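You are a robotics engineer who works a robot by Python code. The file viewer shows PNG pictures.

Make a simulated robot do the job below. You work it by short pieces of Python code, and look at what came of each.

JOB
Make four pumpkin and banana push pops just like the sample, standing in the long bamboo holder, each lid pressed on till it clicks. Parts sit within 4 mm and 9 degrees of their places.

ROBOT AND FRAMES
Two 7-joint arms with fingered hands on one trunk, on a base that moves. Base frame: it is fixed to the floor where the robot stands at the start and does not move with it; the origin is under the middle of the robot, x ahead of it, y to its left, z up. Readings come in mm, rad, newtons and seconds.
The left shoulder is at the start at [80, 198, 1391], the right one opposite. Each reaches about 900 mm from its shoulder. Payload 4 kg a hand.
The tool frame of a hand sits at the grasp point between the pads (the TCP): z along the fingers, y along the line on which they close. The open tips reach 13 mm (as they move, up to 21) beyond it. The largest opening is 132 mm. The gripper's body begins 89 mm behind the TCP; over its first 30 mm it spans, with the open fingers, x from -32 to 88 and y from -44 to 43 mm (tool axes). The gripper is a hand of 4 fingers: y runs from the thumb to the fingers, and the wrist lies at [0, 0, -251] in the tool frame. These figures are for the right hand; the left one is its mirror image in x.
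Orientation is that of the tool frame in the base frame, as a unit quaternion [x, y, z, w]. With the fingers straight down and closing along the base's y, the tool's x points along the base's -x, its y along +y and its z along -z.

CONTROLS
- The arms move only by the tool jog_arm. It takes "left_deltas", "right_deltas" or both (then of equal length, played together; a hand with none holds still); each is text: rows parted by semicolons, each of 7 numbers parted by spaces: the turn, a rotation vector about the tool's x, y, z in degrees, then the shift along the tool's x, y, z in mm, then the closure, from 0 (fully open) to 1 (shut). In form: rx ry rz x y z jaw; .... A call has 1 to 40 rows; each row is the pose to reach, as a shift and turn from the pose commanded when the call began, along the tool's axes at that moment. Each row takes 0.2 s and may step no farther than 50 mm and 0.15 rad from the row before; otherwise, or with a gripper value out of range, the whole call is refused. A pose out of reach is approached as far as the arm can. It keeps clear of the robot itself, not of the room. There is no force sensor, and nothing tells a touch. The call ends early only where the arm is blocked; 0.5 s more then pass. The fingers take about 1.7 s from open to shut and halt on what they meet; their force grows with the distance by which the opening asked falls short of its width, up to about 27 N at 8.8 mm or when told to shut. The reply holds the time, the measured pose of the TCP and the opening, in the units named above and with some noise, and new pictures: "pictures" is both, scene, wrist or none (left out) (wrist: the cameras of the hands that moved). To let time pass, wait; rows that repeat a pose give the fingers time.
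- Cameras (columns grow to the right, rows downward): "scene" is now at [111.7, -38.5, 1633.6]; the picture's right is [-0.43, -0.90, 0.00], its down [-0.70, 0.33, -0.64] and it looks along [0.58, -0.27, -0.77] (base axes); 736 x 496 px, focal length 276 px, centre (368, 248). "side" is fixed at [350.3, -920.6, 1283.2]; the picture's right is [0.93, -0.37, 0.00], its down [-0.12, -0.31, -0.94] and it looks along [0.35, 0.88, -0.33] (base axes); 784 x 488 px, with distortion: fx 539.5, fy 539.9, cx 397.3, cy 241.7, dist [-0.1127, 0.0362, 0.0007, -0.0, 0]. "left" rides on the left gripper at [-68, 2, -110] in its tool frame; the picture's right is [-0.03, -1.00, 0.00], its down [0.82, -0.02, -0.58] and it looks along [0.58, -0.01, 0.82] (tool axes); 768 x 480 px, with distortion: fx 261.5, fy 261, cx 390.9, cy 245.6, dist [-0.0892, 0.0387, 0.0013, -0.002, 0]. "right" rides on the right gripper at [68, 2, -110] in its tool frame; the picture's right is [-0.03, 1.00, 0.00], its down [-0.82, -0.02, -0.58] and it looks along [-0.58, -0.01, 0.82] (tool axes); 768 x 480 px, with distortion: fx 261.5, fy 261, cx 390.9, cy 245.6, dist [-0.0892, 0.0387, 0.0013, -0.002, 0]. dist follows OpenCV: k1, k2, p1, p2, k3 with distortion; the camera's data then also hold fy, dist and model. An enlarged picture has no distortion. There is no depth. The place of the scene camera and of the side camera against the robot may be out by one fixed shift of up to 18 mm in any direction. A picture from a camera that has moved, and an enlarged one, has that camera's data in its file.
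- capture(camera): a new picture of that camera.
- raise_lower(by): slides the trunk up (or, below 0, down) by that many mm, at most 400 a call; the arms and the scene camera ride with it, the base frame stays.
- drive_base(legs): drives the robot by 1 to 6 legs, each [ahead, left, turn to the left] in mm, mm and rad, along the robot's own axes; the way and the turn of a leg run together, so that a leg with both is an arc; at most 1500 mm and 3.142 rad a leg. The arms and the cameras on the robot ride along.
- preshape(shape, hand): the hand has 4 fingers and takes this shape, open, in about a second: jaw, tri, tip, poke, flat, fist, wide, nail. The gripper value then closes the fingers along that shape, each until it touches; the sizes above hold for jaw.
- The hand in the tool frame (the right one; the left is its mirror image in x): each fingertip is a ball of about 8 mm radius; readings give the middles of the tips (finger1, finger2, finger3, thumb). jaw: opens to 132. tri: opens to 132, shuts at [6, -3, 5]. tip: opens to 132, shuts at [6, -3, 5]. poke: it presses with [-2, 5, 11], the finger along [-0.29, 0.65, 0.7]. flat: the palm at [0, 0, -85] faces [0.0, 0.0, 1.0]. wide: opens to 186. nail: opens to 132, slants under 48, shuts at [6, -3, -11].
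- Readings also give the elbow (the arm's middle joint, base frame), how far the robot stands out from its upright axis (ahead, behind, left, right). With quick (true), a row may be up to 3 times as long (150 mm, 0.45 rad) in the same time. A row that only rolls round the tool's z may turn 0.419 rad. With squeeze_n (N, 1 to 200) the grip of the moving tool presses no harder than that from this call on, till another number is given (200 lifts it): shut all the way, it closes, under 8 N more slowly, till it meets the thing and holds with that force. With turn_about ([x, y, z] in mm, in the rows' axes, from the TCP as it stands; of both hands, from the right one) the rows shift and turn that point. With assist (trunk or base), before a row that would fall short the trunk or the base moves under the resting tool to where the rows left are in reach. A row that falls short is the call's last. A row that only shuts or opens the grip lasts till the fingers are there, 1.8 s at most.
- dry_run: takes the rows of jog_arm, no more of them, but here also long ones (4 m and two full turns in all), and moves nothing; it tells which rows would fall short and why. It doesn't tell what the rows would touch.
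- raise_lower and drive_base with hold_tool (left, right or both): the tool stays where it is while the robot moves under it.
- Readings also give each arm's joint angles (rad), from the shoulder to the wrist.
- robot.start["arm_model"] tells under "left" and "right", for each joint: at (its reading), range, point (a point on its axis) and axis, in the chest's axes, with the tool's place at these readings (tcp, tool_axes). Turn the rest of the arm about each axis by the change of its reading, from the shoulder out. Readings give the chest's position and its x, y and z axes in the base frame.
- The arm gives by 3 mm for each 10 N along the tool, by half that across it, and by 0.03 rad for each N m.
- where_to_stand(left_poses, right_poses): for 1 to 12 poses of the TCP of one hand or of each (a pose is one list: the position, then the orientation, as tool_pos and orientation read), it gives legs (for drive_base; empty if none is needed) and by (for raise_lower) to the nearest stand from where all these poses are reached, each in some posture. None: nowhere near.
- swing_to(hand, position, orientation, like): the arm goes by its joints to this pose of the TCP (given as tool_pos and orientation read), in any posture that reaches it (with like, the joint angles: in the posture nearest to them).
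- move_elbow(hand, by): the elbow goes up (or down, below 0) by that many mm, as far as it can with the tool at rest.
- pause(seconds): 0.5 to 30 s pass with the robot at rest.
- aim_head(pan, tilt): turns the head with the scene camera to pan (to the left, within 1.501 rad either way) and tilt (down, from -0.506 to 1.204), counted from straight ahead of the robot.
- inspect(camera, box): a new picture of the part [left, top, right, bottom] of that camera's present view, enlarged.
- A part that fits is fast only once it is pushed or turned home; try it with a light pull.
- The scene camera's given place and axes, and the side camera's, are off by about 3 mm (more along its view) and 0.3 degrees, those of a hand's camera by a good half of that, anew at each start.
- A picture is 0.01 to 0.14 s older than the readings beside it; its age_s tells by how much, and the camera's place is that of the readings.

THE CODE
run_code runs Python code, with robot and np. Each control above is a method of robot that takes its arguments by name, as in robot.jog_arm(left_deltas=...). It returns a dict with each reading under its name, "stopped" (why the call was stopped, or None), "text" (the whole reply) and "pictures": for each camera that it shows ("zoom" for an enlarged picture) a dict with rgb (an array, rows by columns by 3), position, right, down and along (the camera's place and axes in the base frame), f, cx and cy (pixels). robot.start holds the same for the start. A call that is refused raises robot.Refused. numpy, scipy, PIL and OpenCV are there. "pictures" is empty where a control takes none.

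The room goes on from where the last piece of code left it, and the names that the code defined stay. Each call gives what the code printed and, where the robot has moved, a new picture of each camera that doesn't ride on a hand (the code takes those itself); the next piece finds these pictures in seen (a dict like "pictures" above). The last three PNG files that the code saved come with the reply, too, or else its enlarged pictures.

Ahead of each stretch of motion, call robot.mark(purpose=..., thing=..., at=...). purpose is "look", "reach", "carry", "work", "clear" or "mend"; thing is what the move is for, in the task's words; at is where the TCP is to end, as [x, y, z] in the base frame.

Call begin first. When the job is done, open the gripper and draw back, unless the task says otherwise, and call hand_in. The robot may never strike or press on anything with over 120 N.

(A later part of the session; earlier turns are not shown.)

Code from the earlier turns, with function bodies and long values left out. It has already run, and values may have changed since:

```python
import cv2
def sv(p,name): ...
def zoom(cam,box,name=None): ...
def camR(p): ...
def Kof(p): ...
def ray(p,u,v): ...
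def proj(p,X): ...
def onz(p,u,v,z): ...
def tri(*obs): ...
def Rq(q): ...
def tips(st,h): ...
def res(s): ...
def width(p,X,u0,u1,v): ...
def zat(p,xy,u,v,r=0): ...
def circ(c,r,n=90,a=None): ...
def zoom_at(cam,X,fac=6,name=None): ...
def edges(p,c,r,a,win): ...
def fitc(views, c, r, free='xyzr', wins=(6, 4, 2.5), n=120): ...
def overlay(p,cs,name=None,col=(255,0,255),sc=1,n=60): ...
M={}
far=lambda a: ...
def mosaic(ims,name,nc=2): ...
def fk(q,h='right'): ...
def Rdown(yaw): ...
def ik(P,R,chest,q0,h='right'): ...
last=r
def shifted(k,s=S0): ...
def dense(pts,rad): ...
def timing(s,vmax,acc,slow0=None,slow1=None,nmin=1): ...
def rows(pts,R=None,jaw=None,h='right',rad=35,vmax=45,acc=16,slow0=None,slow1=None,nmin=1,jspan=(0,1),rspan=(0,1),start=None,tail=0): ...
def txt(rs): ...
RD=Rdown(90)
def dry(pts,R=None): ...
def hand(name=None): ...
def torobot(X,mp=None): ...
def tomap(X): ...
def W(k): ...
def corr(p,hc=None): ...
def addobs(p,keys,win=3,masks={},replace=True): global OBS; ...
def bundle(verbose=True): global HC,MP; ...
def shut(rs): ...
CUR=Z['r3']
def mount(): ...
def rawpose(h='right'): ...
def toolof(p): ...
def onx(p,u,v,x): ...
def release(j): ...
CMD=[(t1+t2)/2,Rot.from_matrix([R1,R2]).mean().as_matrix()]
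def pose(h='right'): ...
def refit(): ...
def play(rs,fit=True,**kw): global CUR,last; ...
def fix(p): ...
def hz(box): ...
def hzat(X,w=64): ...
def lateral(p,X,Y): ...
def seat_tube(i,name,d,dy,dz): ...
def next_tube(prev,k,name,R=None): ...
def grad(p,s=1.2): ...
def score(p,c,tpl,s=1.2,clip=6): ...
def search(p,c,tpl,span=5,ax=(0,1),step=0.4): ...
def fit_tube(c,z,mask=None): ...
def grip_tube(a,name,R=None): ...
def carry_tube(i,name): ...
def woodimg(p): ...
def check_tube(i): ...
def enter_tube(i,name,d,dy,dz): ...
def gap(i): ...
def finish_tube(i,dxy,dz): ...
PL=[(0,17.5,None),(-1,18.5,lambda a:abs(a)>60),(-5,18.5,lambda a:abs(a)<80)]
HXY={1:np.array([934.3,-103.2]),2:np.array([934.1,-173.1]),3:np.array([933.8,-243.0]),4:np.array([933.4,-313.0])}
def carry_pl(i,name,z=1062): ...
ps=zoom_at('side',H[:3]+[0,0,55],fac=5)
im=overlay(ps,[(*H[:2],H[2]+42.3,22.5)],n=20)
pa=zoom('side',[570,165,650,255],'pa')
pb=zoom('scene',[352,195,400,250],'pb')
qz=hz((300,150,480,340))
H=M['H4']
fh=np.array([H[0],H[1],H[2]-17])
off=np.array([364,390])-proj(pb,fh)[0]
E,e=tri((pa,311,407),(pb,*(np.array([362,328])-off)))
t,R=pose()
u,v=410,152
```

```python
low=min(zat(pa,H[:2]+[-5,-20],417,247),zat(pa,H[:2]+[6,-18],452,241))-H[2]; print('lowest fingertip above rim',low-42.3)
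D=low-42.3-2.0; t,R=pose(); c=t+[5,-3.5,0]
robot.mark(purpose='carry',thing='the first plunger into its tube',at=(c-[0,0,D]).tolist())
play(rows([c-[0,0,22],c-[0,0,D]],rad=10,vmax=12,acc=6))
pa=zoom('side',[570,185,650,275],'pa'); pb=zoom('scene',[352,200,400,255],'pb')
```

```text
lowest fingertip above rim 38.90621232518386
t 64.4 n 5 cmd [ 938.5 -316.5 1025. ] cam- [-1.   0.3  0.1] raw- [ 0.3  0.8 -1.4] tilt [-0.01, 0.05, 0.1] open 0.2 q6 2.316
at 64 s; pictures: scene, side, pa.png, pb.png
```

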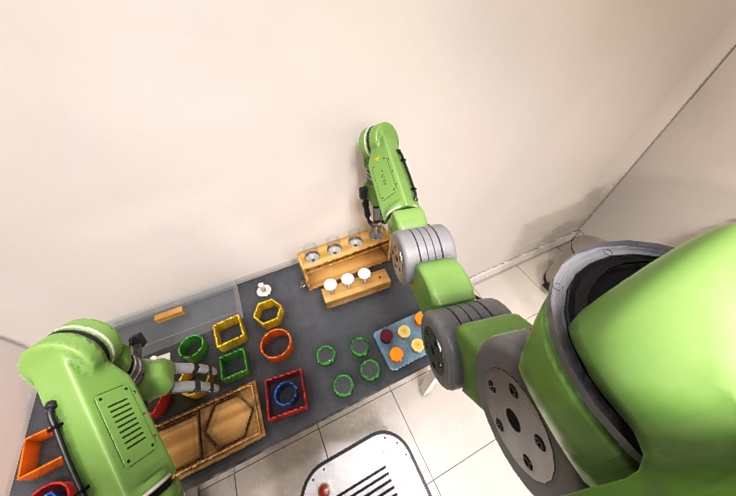

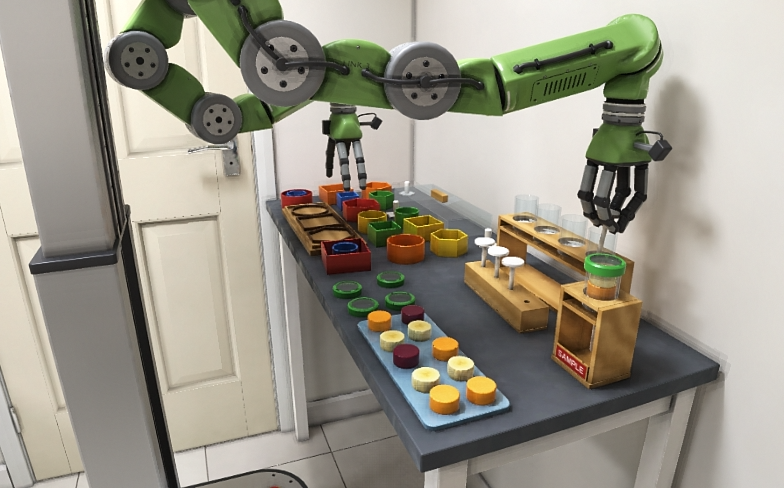

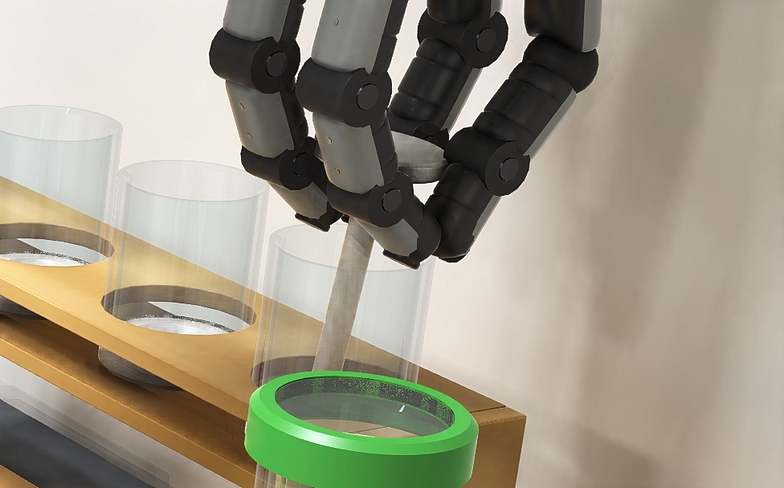

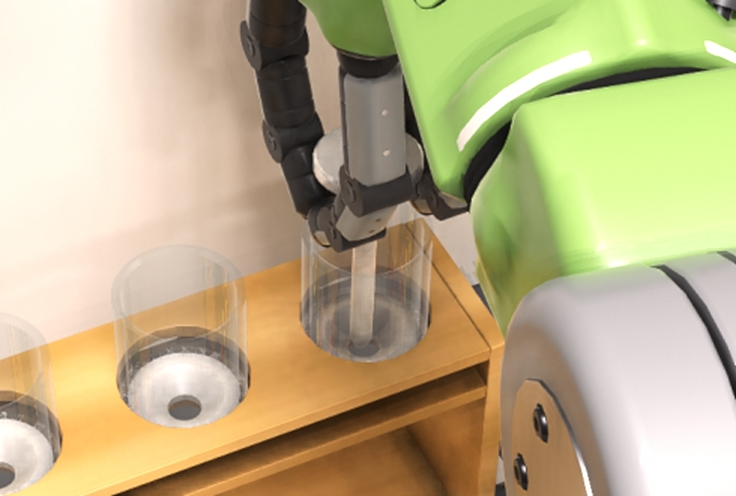

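```python
t,R=pose(); dlt=R.T@np.array([-5,3.5,-0.5])
play([[0,0,0,0,0,0,.95],[0,0,0,0,0,0,.90],[0,0,0,*(dlt*.2),.90],[0,0,0,*(dlt*.65),.90],[0,0,0,*dlt,.90]]); print(last['right_fingertips'])
pa=zoom('side',[570,185,650,275],'pa'); t,R=pose(); qz=hzat(t+R@[0,0,15],80); sv(qz,'pc.png')
```

```text
t 66.4 n 5 cmd [ 933.6 -313.1 1024.6] cam- [ 1.2 -1.3  0.9] raw- [ 1.6 -0.3  0.8] tilt [0.13, -0.12, 0.26] open 13.3 q6 2.337 
[[18.0, 13.4, 4.5], [-17.5, 13.8, 5.1], [-16.8, -14.3, 4.6], [17.6, -14.7, 5.5]]
at 66 s; pictures: scene, side, pa.png, pc.png
```

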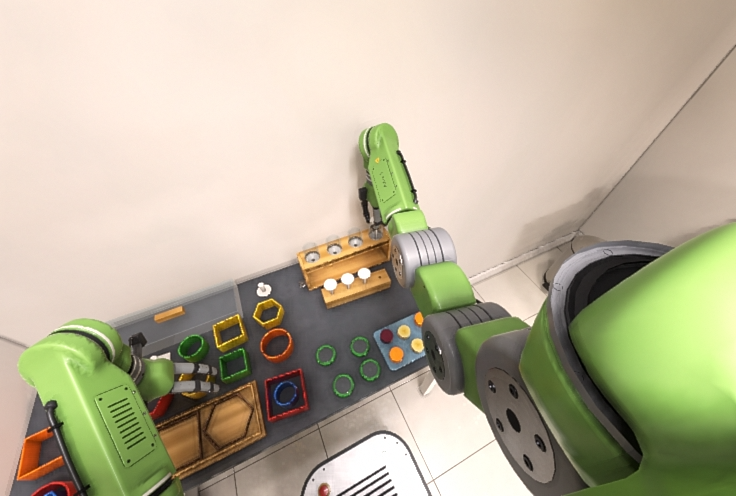

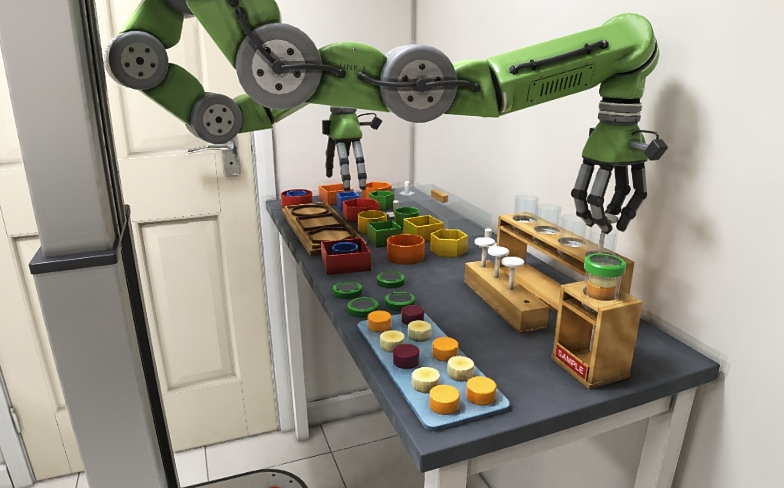

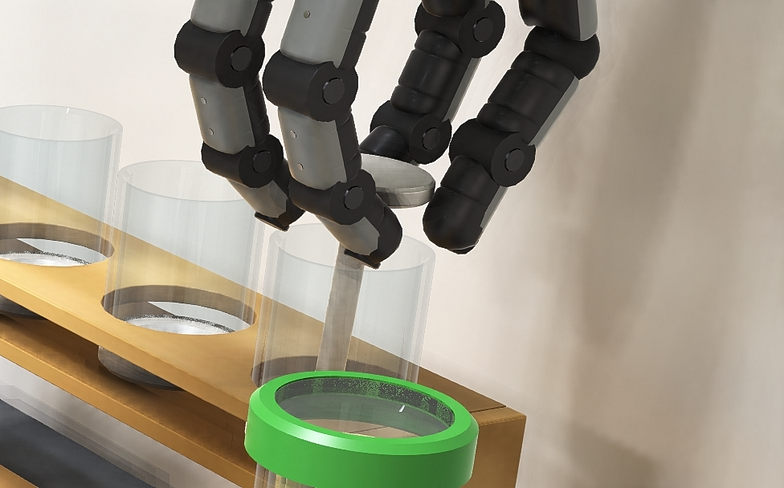

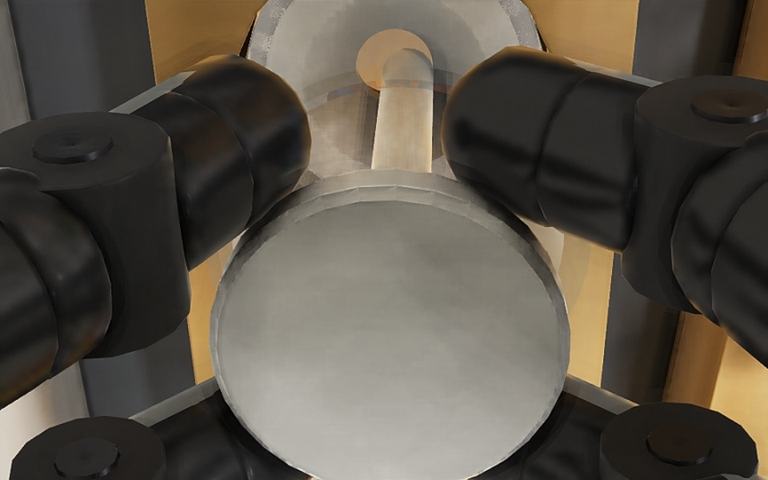

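```python
b,sc=search(qz,t+R@[-1.5,0,76.5],[(0,6,lambda a:abs(a)<100),(7,19.5,lambda a:abs(a)<100),(7,22.5,lambda a:abs(a)<100)],3); print('floor hole',R.T@(b-t),sc)
for z in(-4,-6,-8,-10): c,sc=search(qz,t+R@[-1.5,0.5,z],PL,3); print(z,R.T@(c-t),sc)
cs,sc=search(pa,H[:3]+[0,0,66],[(0,17.5,lambda a:a>0),(-1,18.5,lambda a:(a>0)&(a<90)),(-5,18.5,lambda a:(a>0)&(a<80))],4,ax=(0,2)); 
rm,sc2=search(pa,H[:3]+[0,0,42.3],[(0,22.5,None),(0,19.5,None)],2,ax=(0,2)); print(cs-H[:3],rm-H[:3],lateral(pa,cs,rm))
overlay(pa,[(*cs,17.5),(*rm,22.5)],'m1',n=30)
```

```text
floor hole [-2.2  1.6 76.5] 480
-4 [-2.3  0.2 -4. ] 645
-6 [-1.6  0.5 -6. ] 714
-8 [ 0.3  0.9 -8. ] 655
-10 [  0.8  -0.4 -10. ] 617
[ 1.4  0.  65.3] [-1.   0.  42.5] (array([ 0.7, -0.7]), 1.7300156864295484)
at 66 s; pictures: m1.png
```

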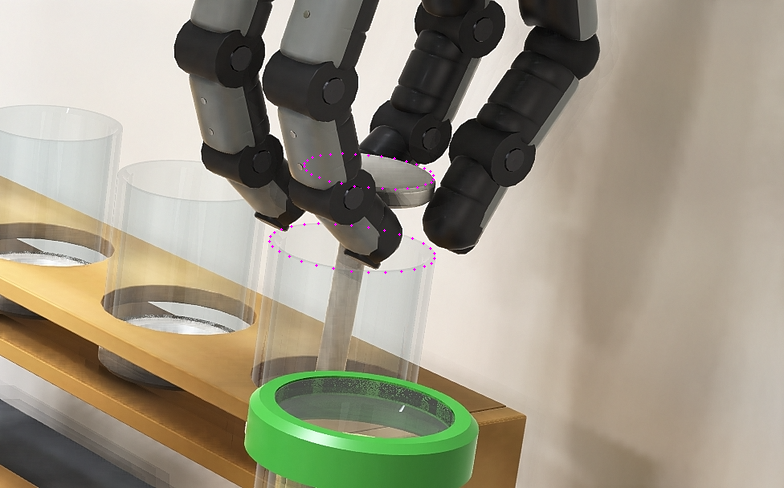

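```python
t,R=pose(); dlt=R.T@np.array([-1.4,0.8,-1.0])
play([[0,0,0,*dlt,.90],[0,0,0,*dlt,.90],[0,0,0,*dlt,.87],[0,0,0,*dlt,.84],[0,0,0,*dlt,.81],[0,0,0,*dlt,.76],[0,0,0,*dlt,.71]])
HXY[4]=pose()[0][:2]
pa=zoom('side',[530,185,670,345]); t,R=pose(); qz=hzat(t+R@[0,0,35],80); mosaic([pa['rgb'],qz['rgb']],'m1')
```

```text
t 68.5 n 7 cmd [ 932.3 -312.4 1023.5] cam- [ 0.5 -0.6 -0. ] raw- [ 1.6 -1.9 -1.3] tilt [0.16, -0.14, 0.22] open 38.2 q6 2.34
at 68 s; pictures: scene, side, m1.png
```

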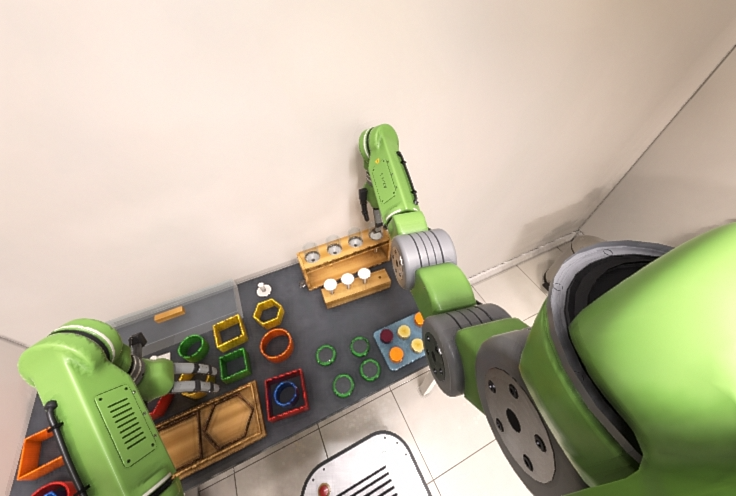

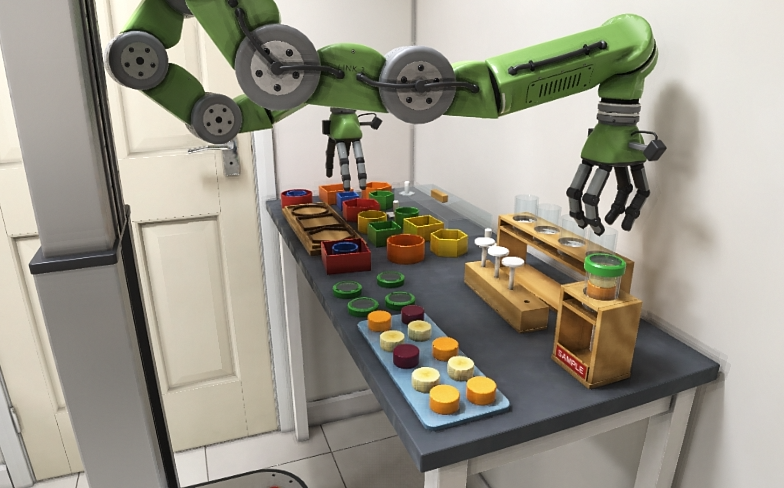

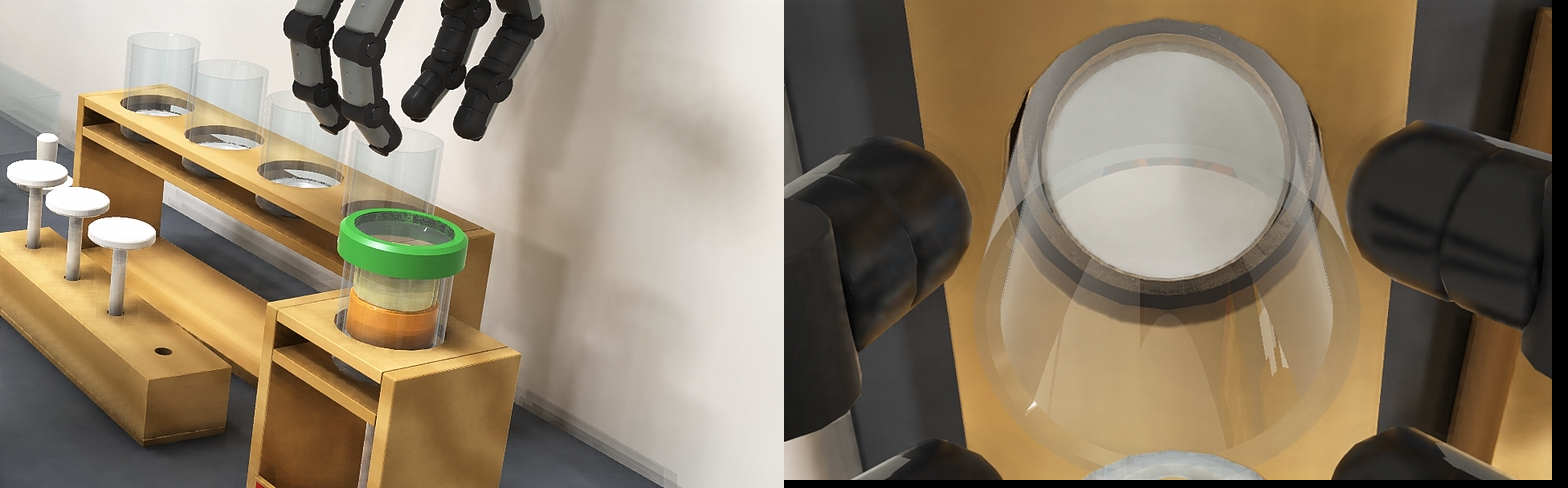

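```python
def to_plunger(k,name):
    t=pose()[0]; g=W(k)[:3]+[-1.3,0.3,-1]
    robot.mark(purpose='reach',thing=name,at=[float(g[0]),float(g[1]),932])
    play(rows([[t[0],t[1],1045],[g[0],g[1]-1.5,1040],[g[0],g[1]-1.5,962]],R=RD,rad=[15,35]))
    qz=hzat(g,70); res=[search(qz,[g[0],g[1]-0.43*(z-g[2]),z],PL,2.8) for z in g[2]+np.array([-2,-1,0,1,2.])]
    c,sc=max(res,key=lambda r:r[1]); print('plunger',c,sc,[r[1] for r in res],'map',g)
    ps=zoom_at('side',M[k][:3],fac=6)
    mosaic([overlay(qz,[(*c,17.5)],n=30),overlay(ps,[M[k]],n=20)],'m1'); return c
c=to_plunger('P3','the second plunger')
```

```text
t 70.4 n 8 cmd [ 831.6 -225.   962.2] cam- [-1.1  1.2  0.8] raw- [-0.2  1.6  2.3] tilt [0.13, -0.08, 0.26] open 39.0 q6 2.412 
plunger [ 830.7 -224.2  938.9] 1023 [818, 1017, 1023, 994, 814] map [ 831.6 -223.6  938.9]
at 70 s; pictures: scene, side, m1.png
```

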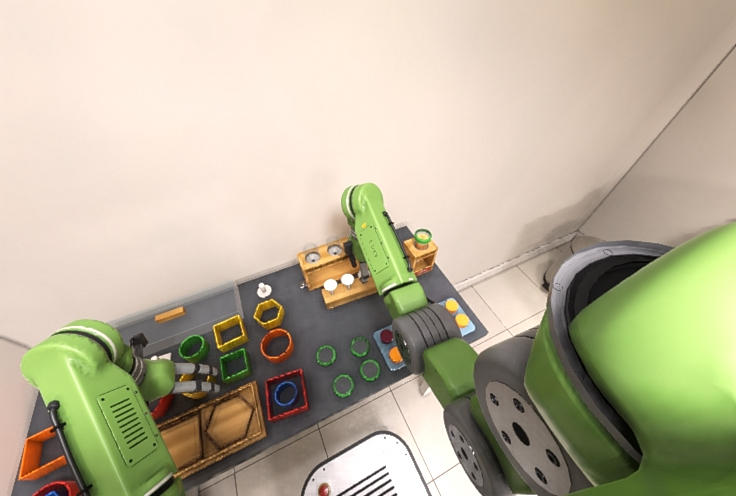

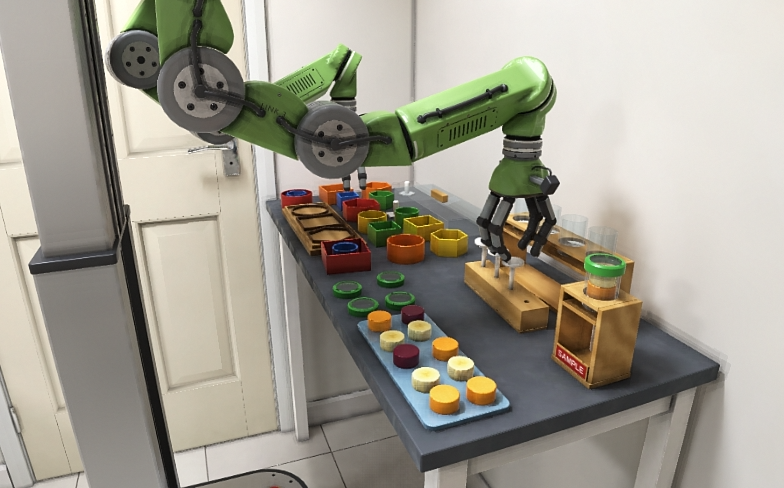

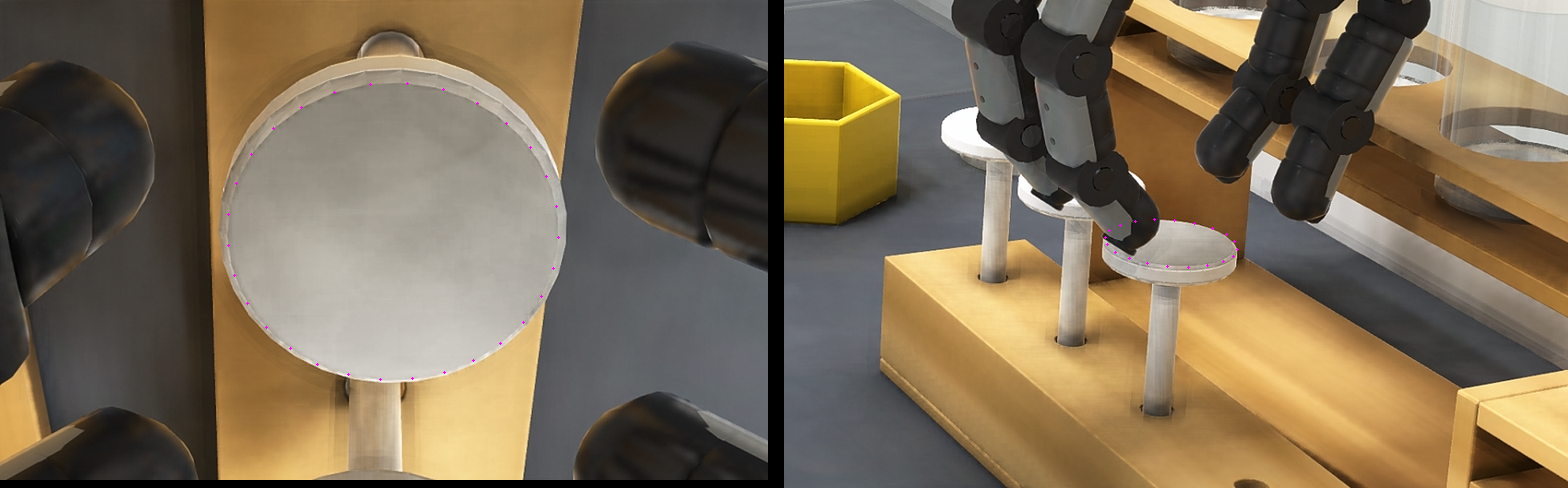

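```python
def resid():
    return (toolof(CUR)[0]+rawpose()[0])/2-CMD[0]
def cradle(c,name):
    r=resid()*0.7; g=np.array([c[0]+r[0],c[1]+r[1]-1.5,c[2]+r[2]-7.8])
    robot.mark(purpose='reach',thing=name,at=g.tolist())
    rs=rows([g],R=RD,vmax=14,acc=8); rs+=[[*rs[-1][:6],0.90]]
    play(rs); print(last['right_fingertips'])
    t,R=pose(); qz=hzat(t+R@[0,0,5],80); c2,sc=search(qz,t+R@[-1.5,0,-7.5],PL,3); print('head in tool',R.T@(c2-t),sc)
    mosaic([overlay(qz,[(*c2,17.5)],n=30),zoom_at('side',tomap(t)-[0,0,10])['rgb']],'m1')
cradle(c,'the second plunger')
```

```text
t 73.0 n 5 cmd [ 830.3 -224.6  932.3] cam- [0.3 2.2 0.9] raw- [1.1 0.4 0.4] tilt [0.12, -0.09, 0.12] open 9.3 q6 2.306 
[[17.9, 6.7, 3.0], [-18.4, 6.7, 2.3], [-18.2, -7.6, 3.3], [18.9, -9.0, 4.0]]
head in tool [-4.2  1.3 -7.5] 390
at 73 s; pictures: scene, side, m1.png
```

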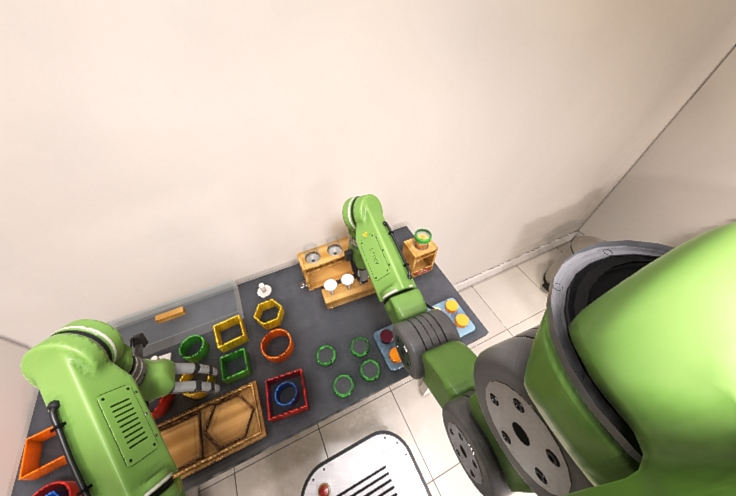

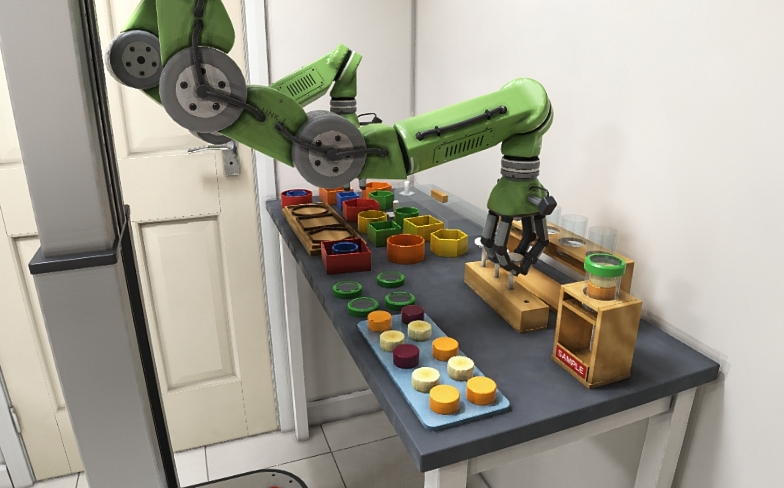

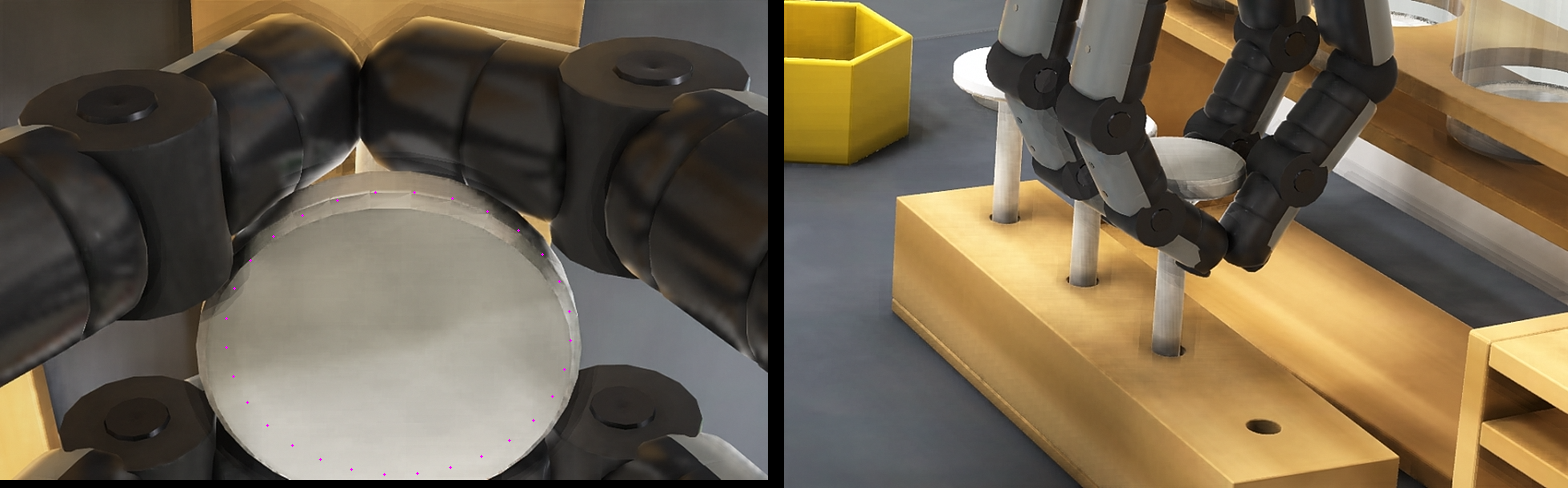

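```python
def carry_pl(i,name,z=1045):
    h=HXY[i]; p0=pose()[0]
    robot.mark(purpose='carry',thing=name+' into its tube',at=[float(h[0]),float(h[1]),1024])
    play(rows([[p0[0],p0[1],1112],[h[0],h[1],1112],[h[0],h[1],z]],R=RD,rad=[55,18],slow0=(30,16),slow1=(35,18))); print(last['right_fingertips'])
def look_pl(i):
    H=M['H%d'%i]; pa=zoom_at('side',H[:3]+[0,0,40],fac=6); pb=zoom_at('scene',H[:3]+[0,0,30],fac=9); t,R=pose(); qz=hzat(t+R@[0,0,25],110)
    ims=[]
    for p in(pa,pb):
        im=p['rgb'].copy()
        for z in range(-17,100,8):
            u,v=proj(p,[H[0],H[1],H[2]+z])[0]; cv2.circle(im,(int(round(u)),int(round(v))),1,(255,0,0),-1)
        ims.append(im)
    mosaic(ims+[qz['rgb']],'m1'); return pa,pb,qz
HXY[3]=np.array([933.2,-242.7])
carry_pl(3,'the second plunger'); pa,pb,qz=look_pl(3)
```

```text
t 75.9 n 12 cmd [ 933.3 -242.7 1045. ] cam- [ 1.1  0.6 -0.1] raw- [0.4 0.4 0.3] tilt [0.16, -0.07, 0.16] open 13.5 q6 2.466 
[[17.9, 13.6, 4.9], [-18.6, 14.8, 5.5], [-18.2, -15.7, 4.9], [18.2, -13.9, 5.0]]
at 76 s; pictures: scene, side, m1.png
```

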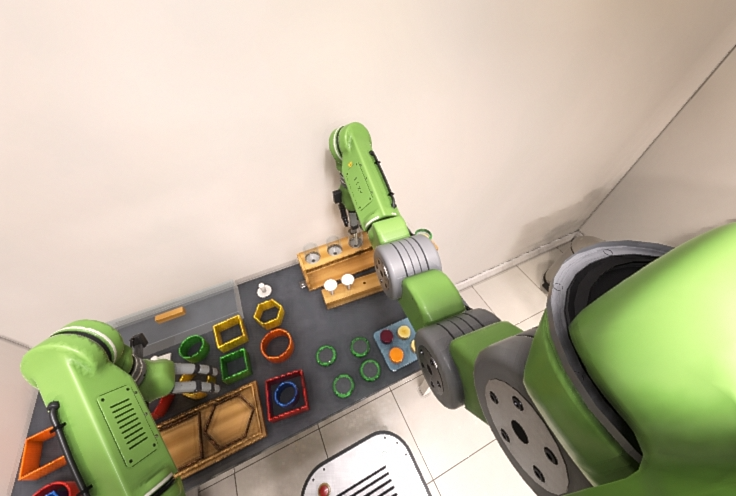

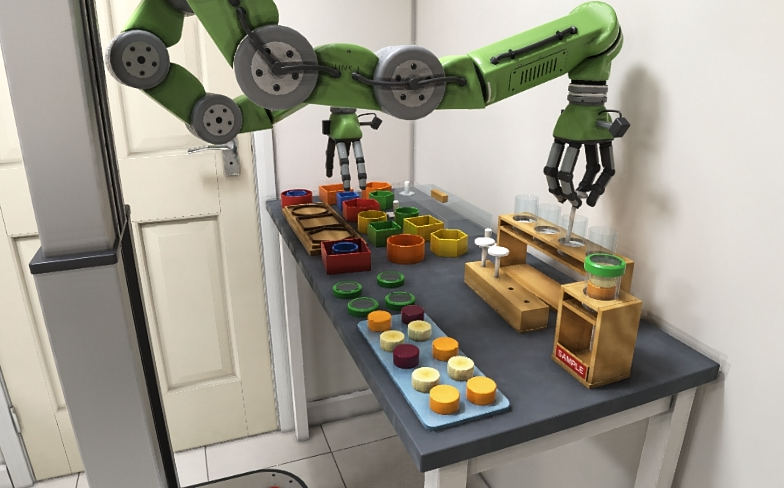

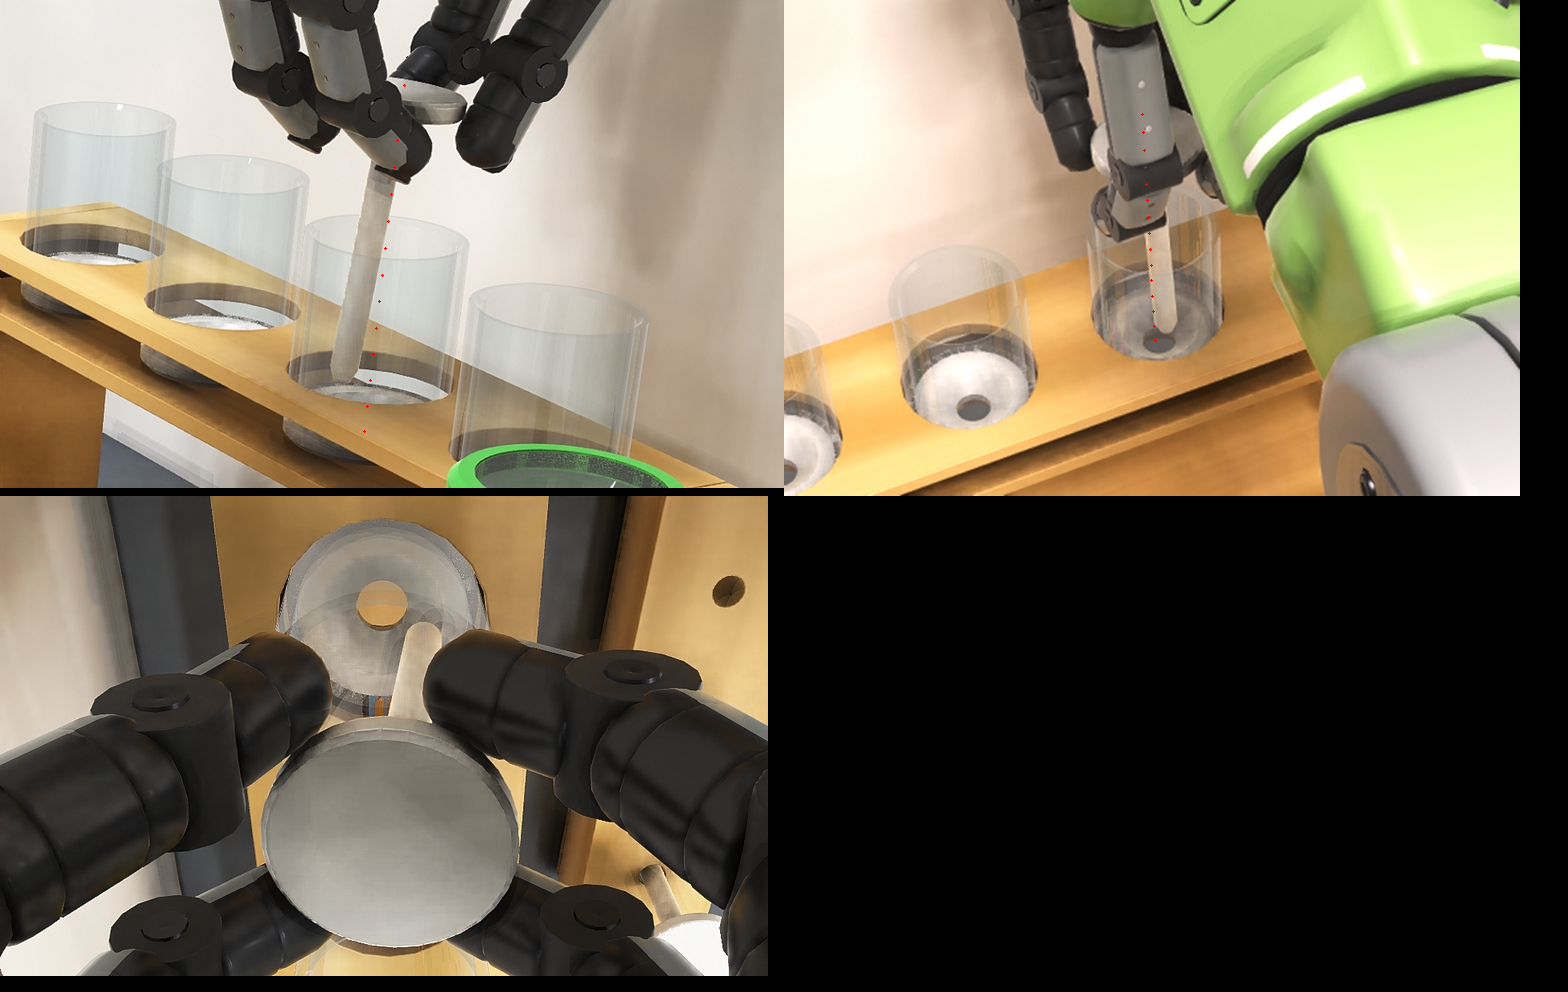

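```python
def axis_in_tool(qz,zring,mask=lambda a:abs(a)<100):
    t,R=pose(); b,sc=search(qz,t+R@[-1.5,0,zring+7],[(0,6,None),(7,19.5,mask),(7,22.5,mask)],3.2); return b,sc
t,R=pose(); zr=42.2+t[2]-997.3
b,sc=axis_in_tool(qz,zr); print('axis',R.T@(b-t),sc)
E=onz(qz,425,138,t[2]-79); print('end-axis',E-b)
e=(E-b)[:2]; ctr=t[:2]+(b[:2]-(t+R@[-1.5,0.3,0])[:2]); print(ctr)
def steer(e,ctr,zend=1023.5):
    t=pose()[0]; n=np.linalg.norm(e); sh=-e/n*max(0,n-2.5)
    a=np.r_[t[:2]+sh,t[2]-9]; b=np.r_[t[:2]+sh,t[2]-17]
    play(rows([a,b,np.r_[ctr,zend]] if n>3 else [np.r_[ctr,t[2]-8],np.r_[ctr,zend]],rad=3,vmax=6,acc=4))
steer(e,ctr); pa,pb,qz=look_pl(3)
t,R=pose(); b,sc=axis_in_tool(qz,42.2+t[2]-997.3); c2,sc2=search(qz,t+R@[-1.5,0.3,-6],PL,2.4); print('axis',R.T@(b-t),sc,'head',R.T@(c2-t),sc2)
```

```text
axis [-0.9 -0.3 96.9] 962
end-axis [-9.5  0.5 17.9]
[ 933.9 -243.2]
t 77.5 n 6 cmd [ 933.8 -243.3 1023.6] cam- [-0.6 -1.   1. ] raw- [-0.1 -1.1  0.3] tilt [0.02, -0.06, 0.05] open 13.5 q6 2.396 
axis [-1.9  1.1 75.5] 647 head [-1.7  0.4 -6. ] 886
at 78 s; pictures: scene, side, m1.png
```

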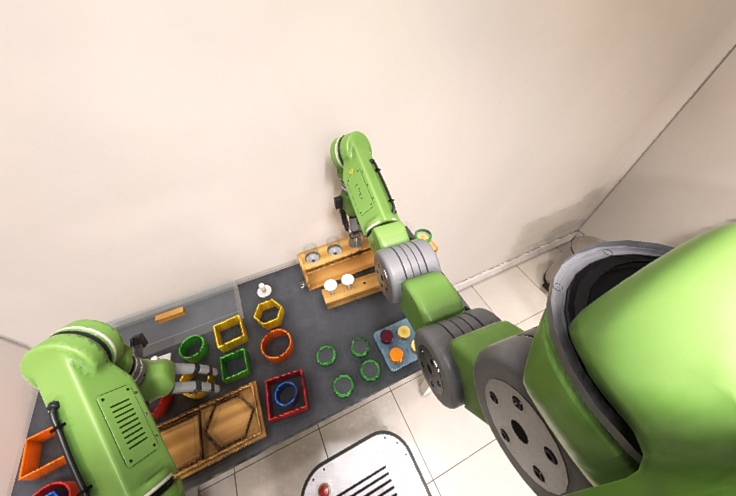

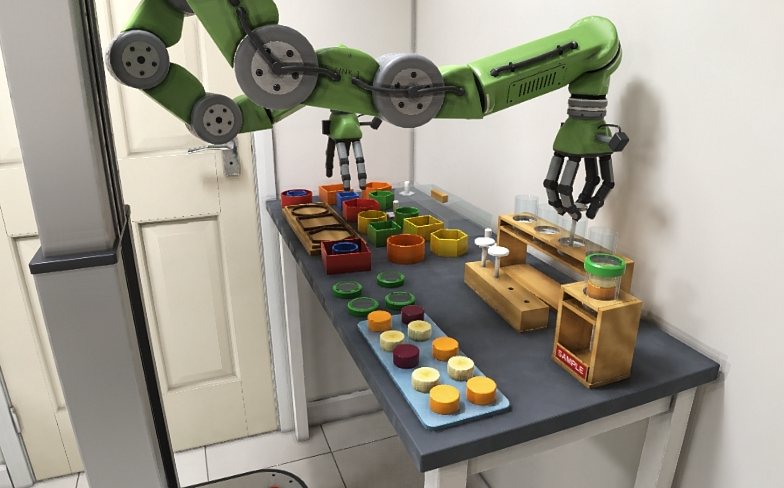

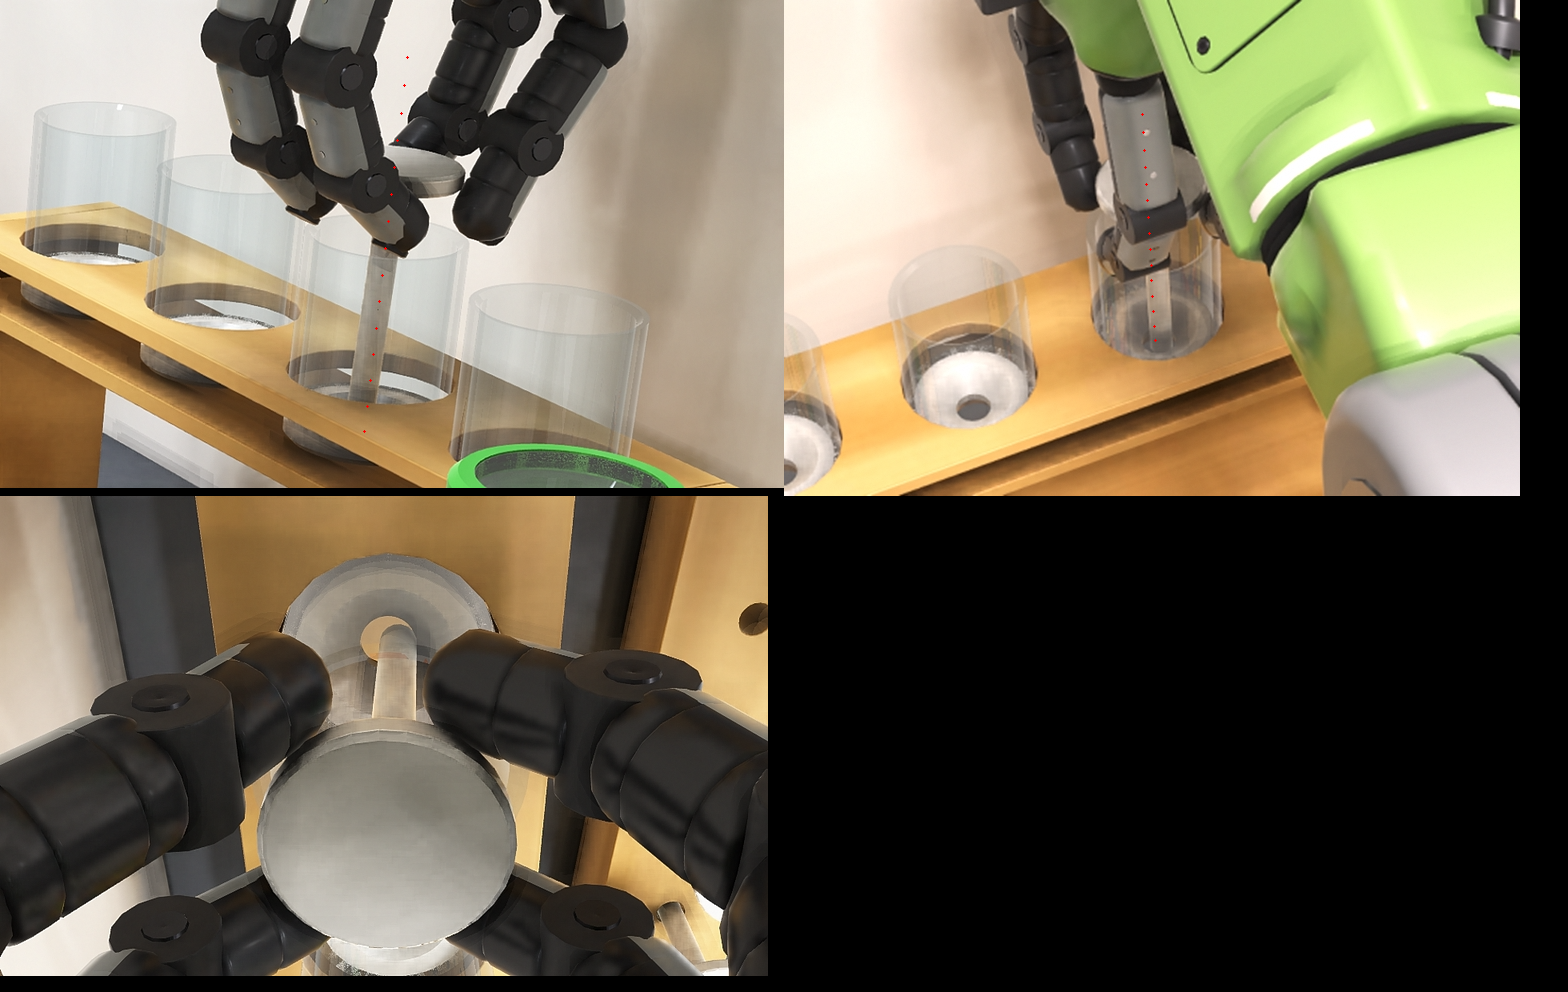

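```python
def drop_pl(i,b,c2):
    t,R=pose(); d=R.T@(b-c2); d[2]=0.5
    play([[0,0,0,*d,j] for j in(.90,.87,.84,.81,.76,.71)]); HXY[i]=pose()[0][:2]
    t,R=pose(); qz=hzat(t+R@[0,0,35],80); c3,sc=search(qz,t+R@[-1.5,0,42.2+t[2]-997.3-6],PL,2); print('on floor?',R.T@(c3-t),sc)
    mosaic([zoom('side',[490,180,670,345])['rgb'],overlay(qz,[(*c3,17.5)],n=24)],'m1')
drop_pl(3,b,c2)
```

```text
t 79.4 n 6 cmd [ 933.2 -243.2 1023.1] cam- [ 0.5 -1.1 -0.2] raw- [ 0.3 -0.3  0.2] tilt [0.04, -0.07, 0.09] open 38.4 q6 2.396 
on floor? [-2.  -0.1 62. ] 1100
at 79 s; pictures: scene, side, m1.png
```

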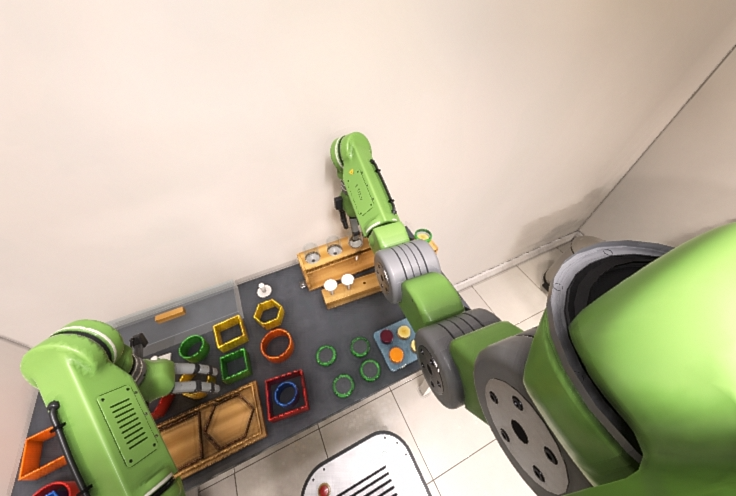

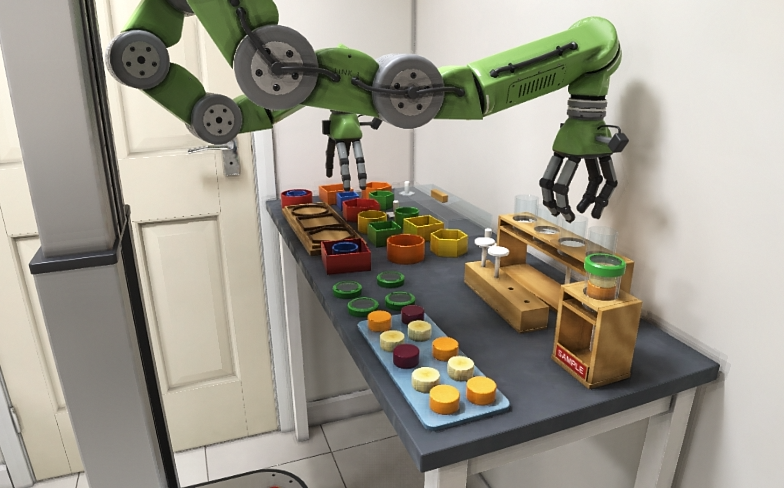

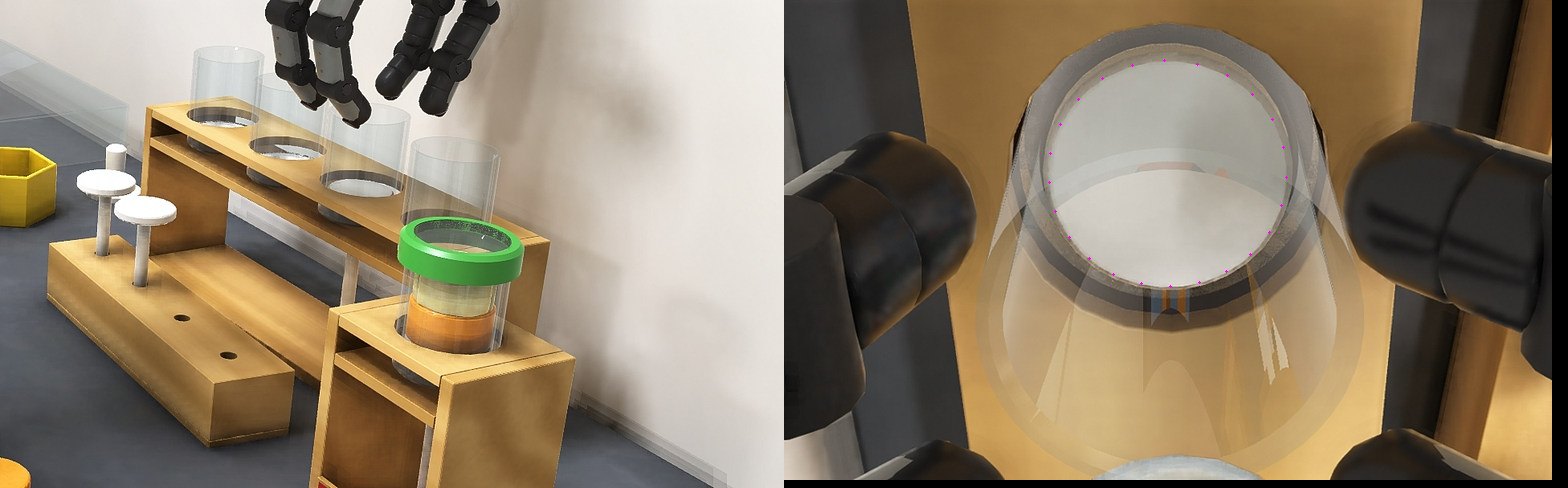

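```python
def cradle(c,name):
    r=resid()*0.7; g=np.array([c[0]+r[0]-0.4,c[1]+r[1]-1.7,c[2]+r[2]-11])
    robot.mark(purpose='reach',thing=name,at=g.tolist())
    rs=rows([g],R=RD,vmax=14,acc=8); rs+=[[*rs[-1][:6],0.90]]
    play(rs); print(last['right_fingertips'])
    t,R=pose(); qz=hzat(t+R@[0,0,0],80); c2,sc=search(qz,t+R@[-1.5,0,-11],PL,3); print('head in tool',R.T@(c2-t),sc)
    mosaic([overlay(qz,[(*c2,17.5)],n=30),zoom_at('side',tomap(t)-[0,0,10])['rgb']],'m2'); return sc
c=to_plunger('P2','the third plunger')
assert np.linalg.norm(c-W('P2')[:3])<4.5
sc=cradle(c,'the third plunger')
```

```text
t 81.6 n 8 cmd [ 834.9 -173.1  961.9] cam- [ 0.8 -0.3 -2. ] raw- [ 0.5  1.1 -0. ] tilt [0.08, 0.03, 0.08] open 38.4 q6 2.424 
plunger [ 833.8 -172.5  940.8] 1038 [655, 706, 864, 1034, 1038] map [ 834.9 -171.6  938.8]
t 84.3 n 5 cmd [ 833.9 -173.9  929. ] cam- [ 0.9 -0.4 -1.1] raw- [ 0.6  0.6 -1.2] tilt [-0.05, 0.05, -0.27] open 13.8 q6 2.307 
[[18.3, 12.2, 3.4], [-18.5, 10.5, 3.9], [-18.1, -11.9, 4.3], [18.6, -11.8, 4.5]]
head in tool [ -2.5   0.4 -11. ] 904
at 84 s; pictures: scene, side, m1.png, m2.png
```

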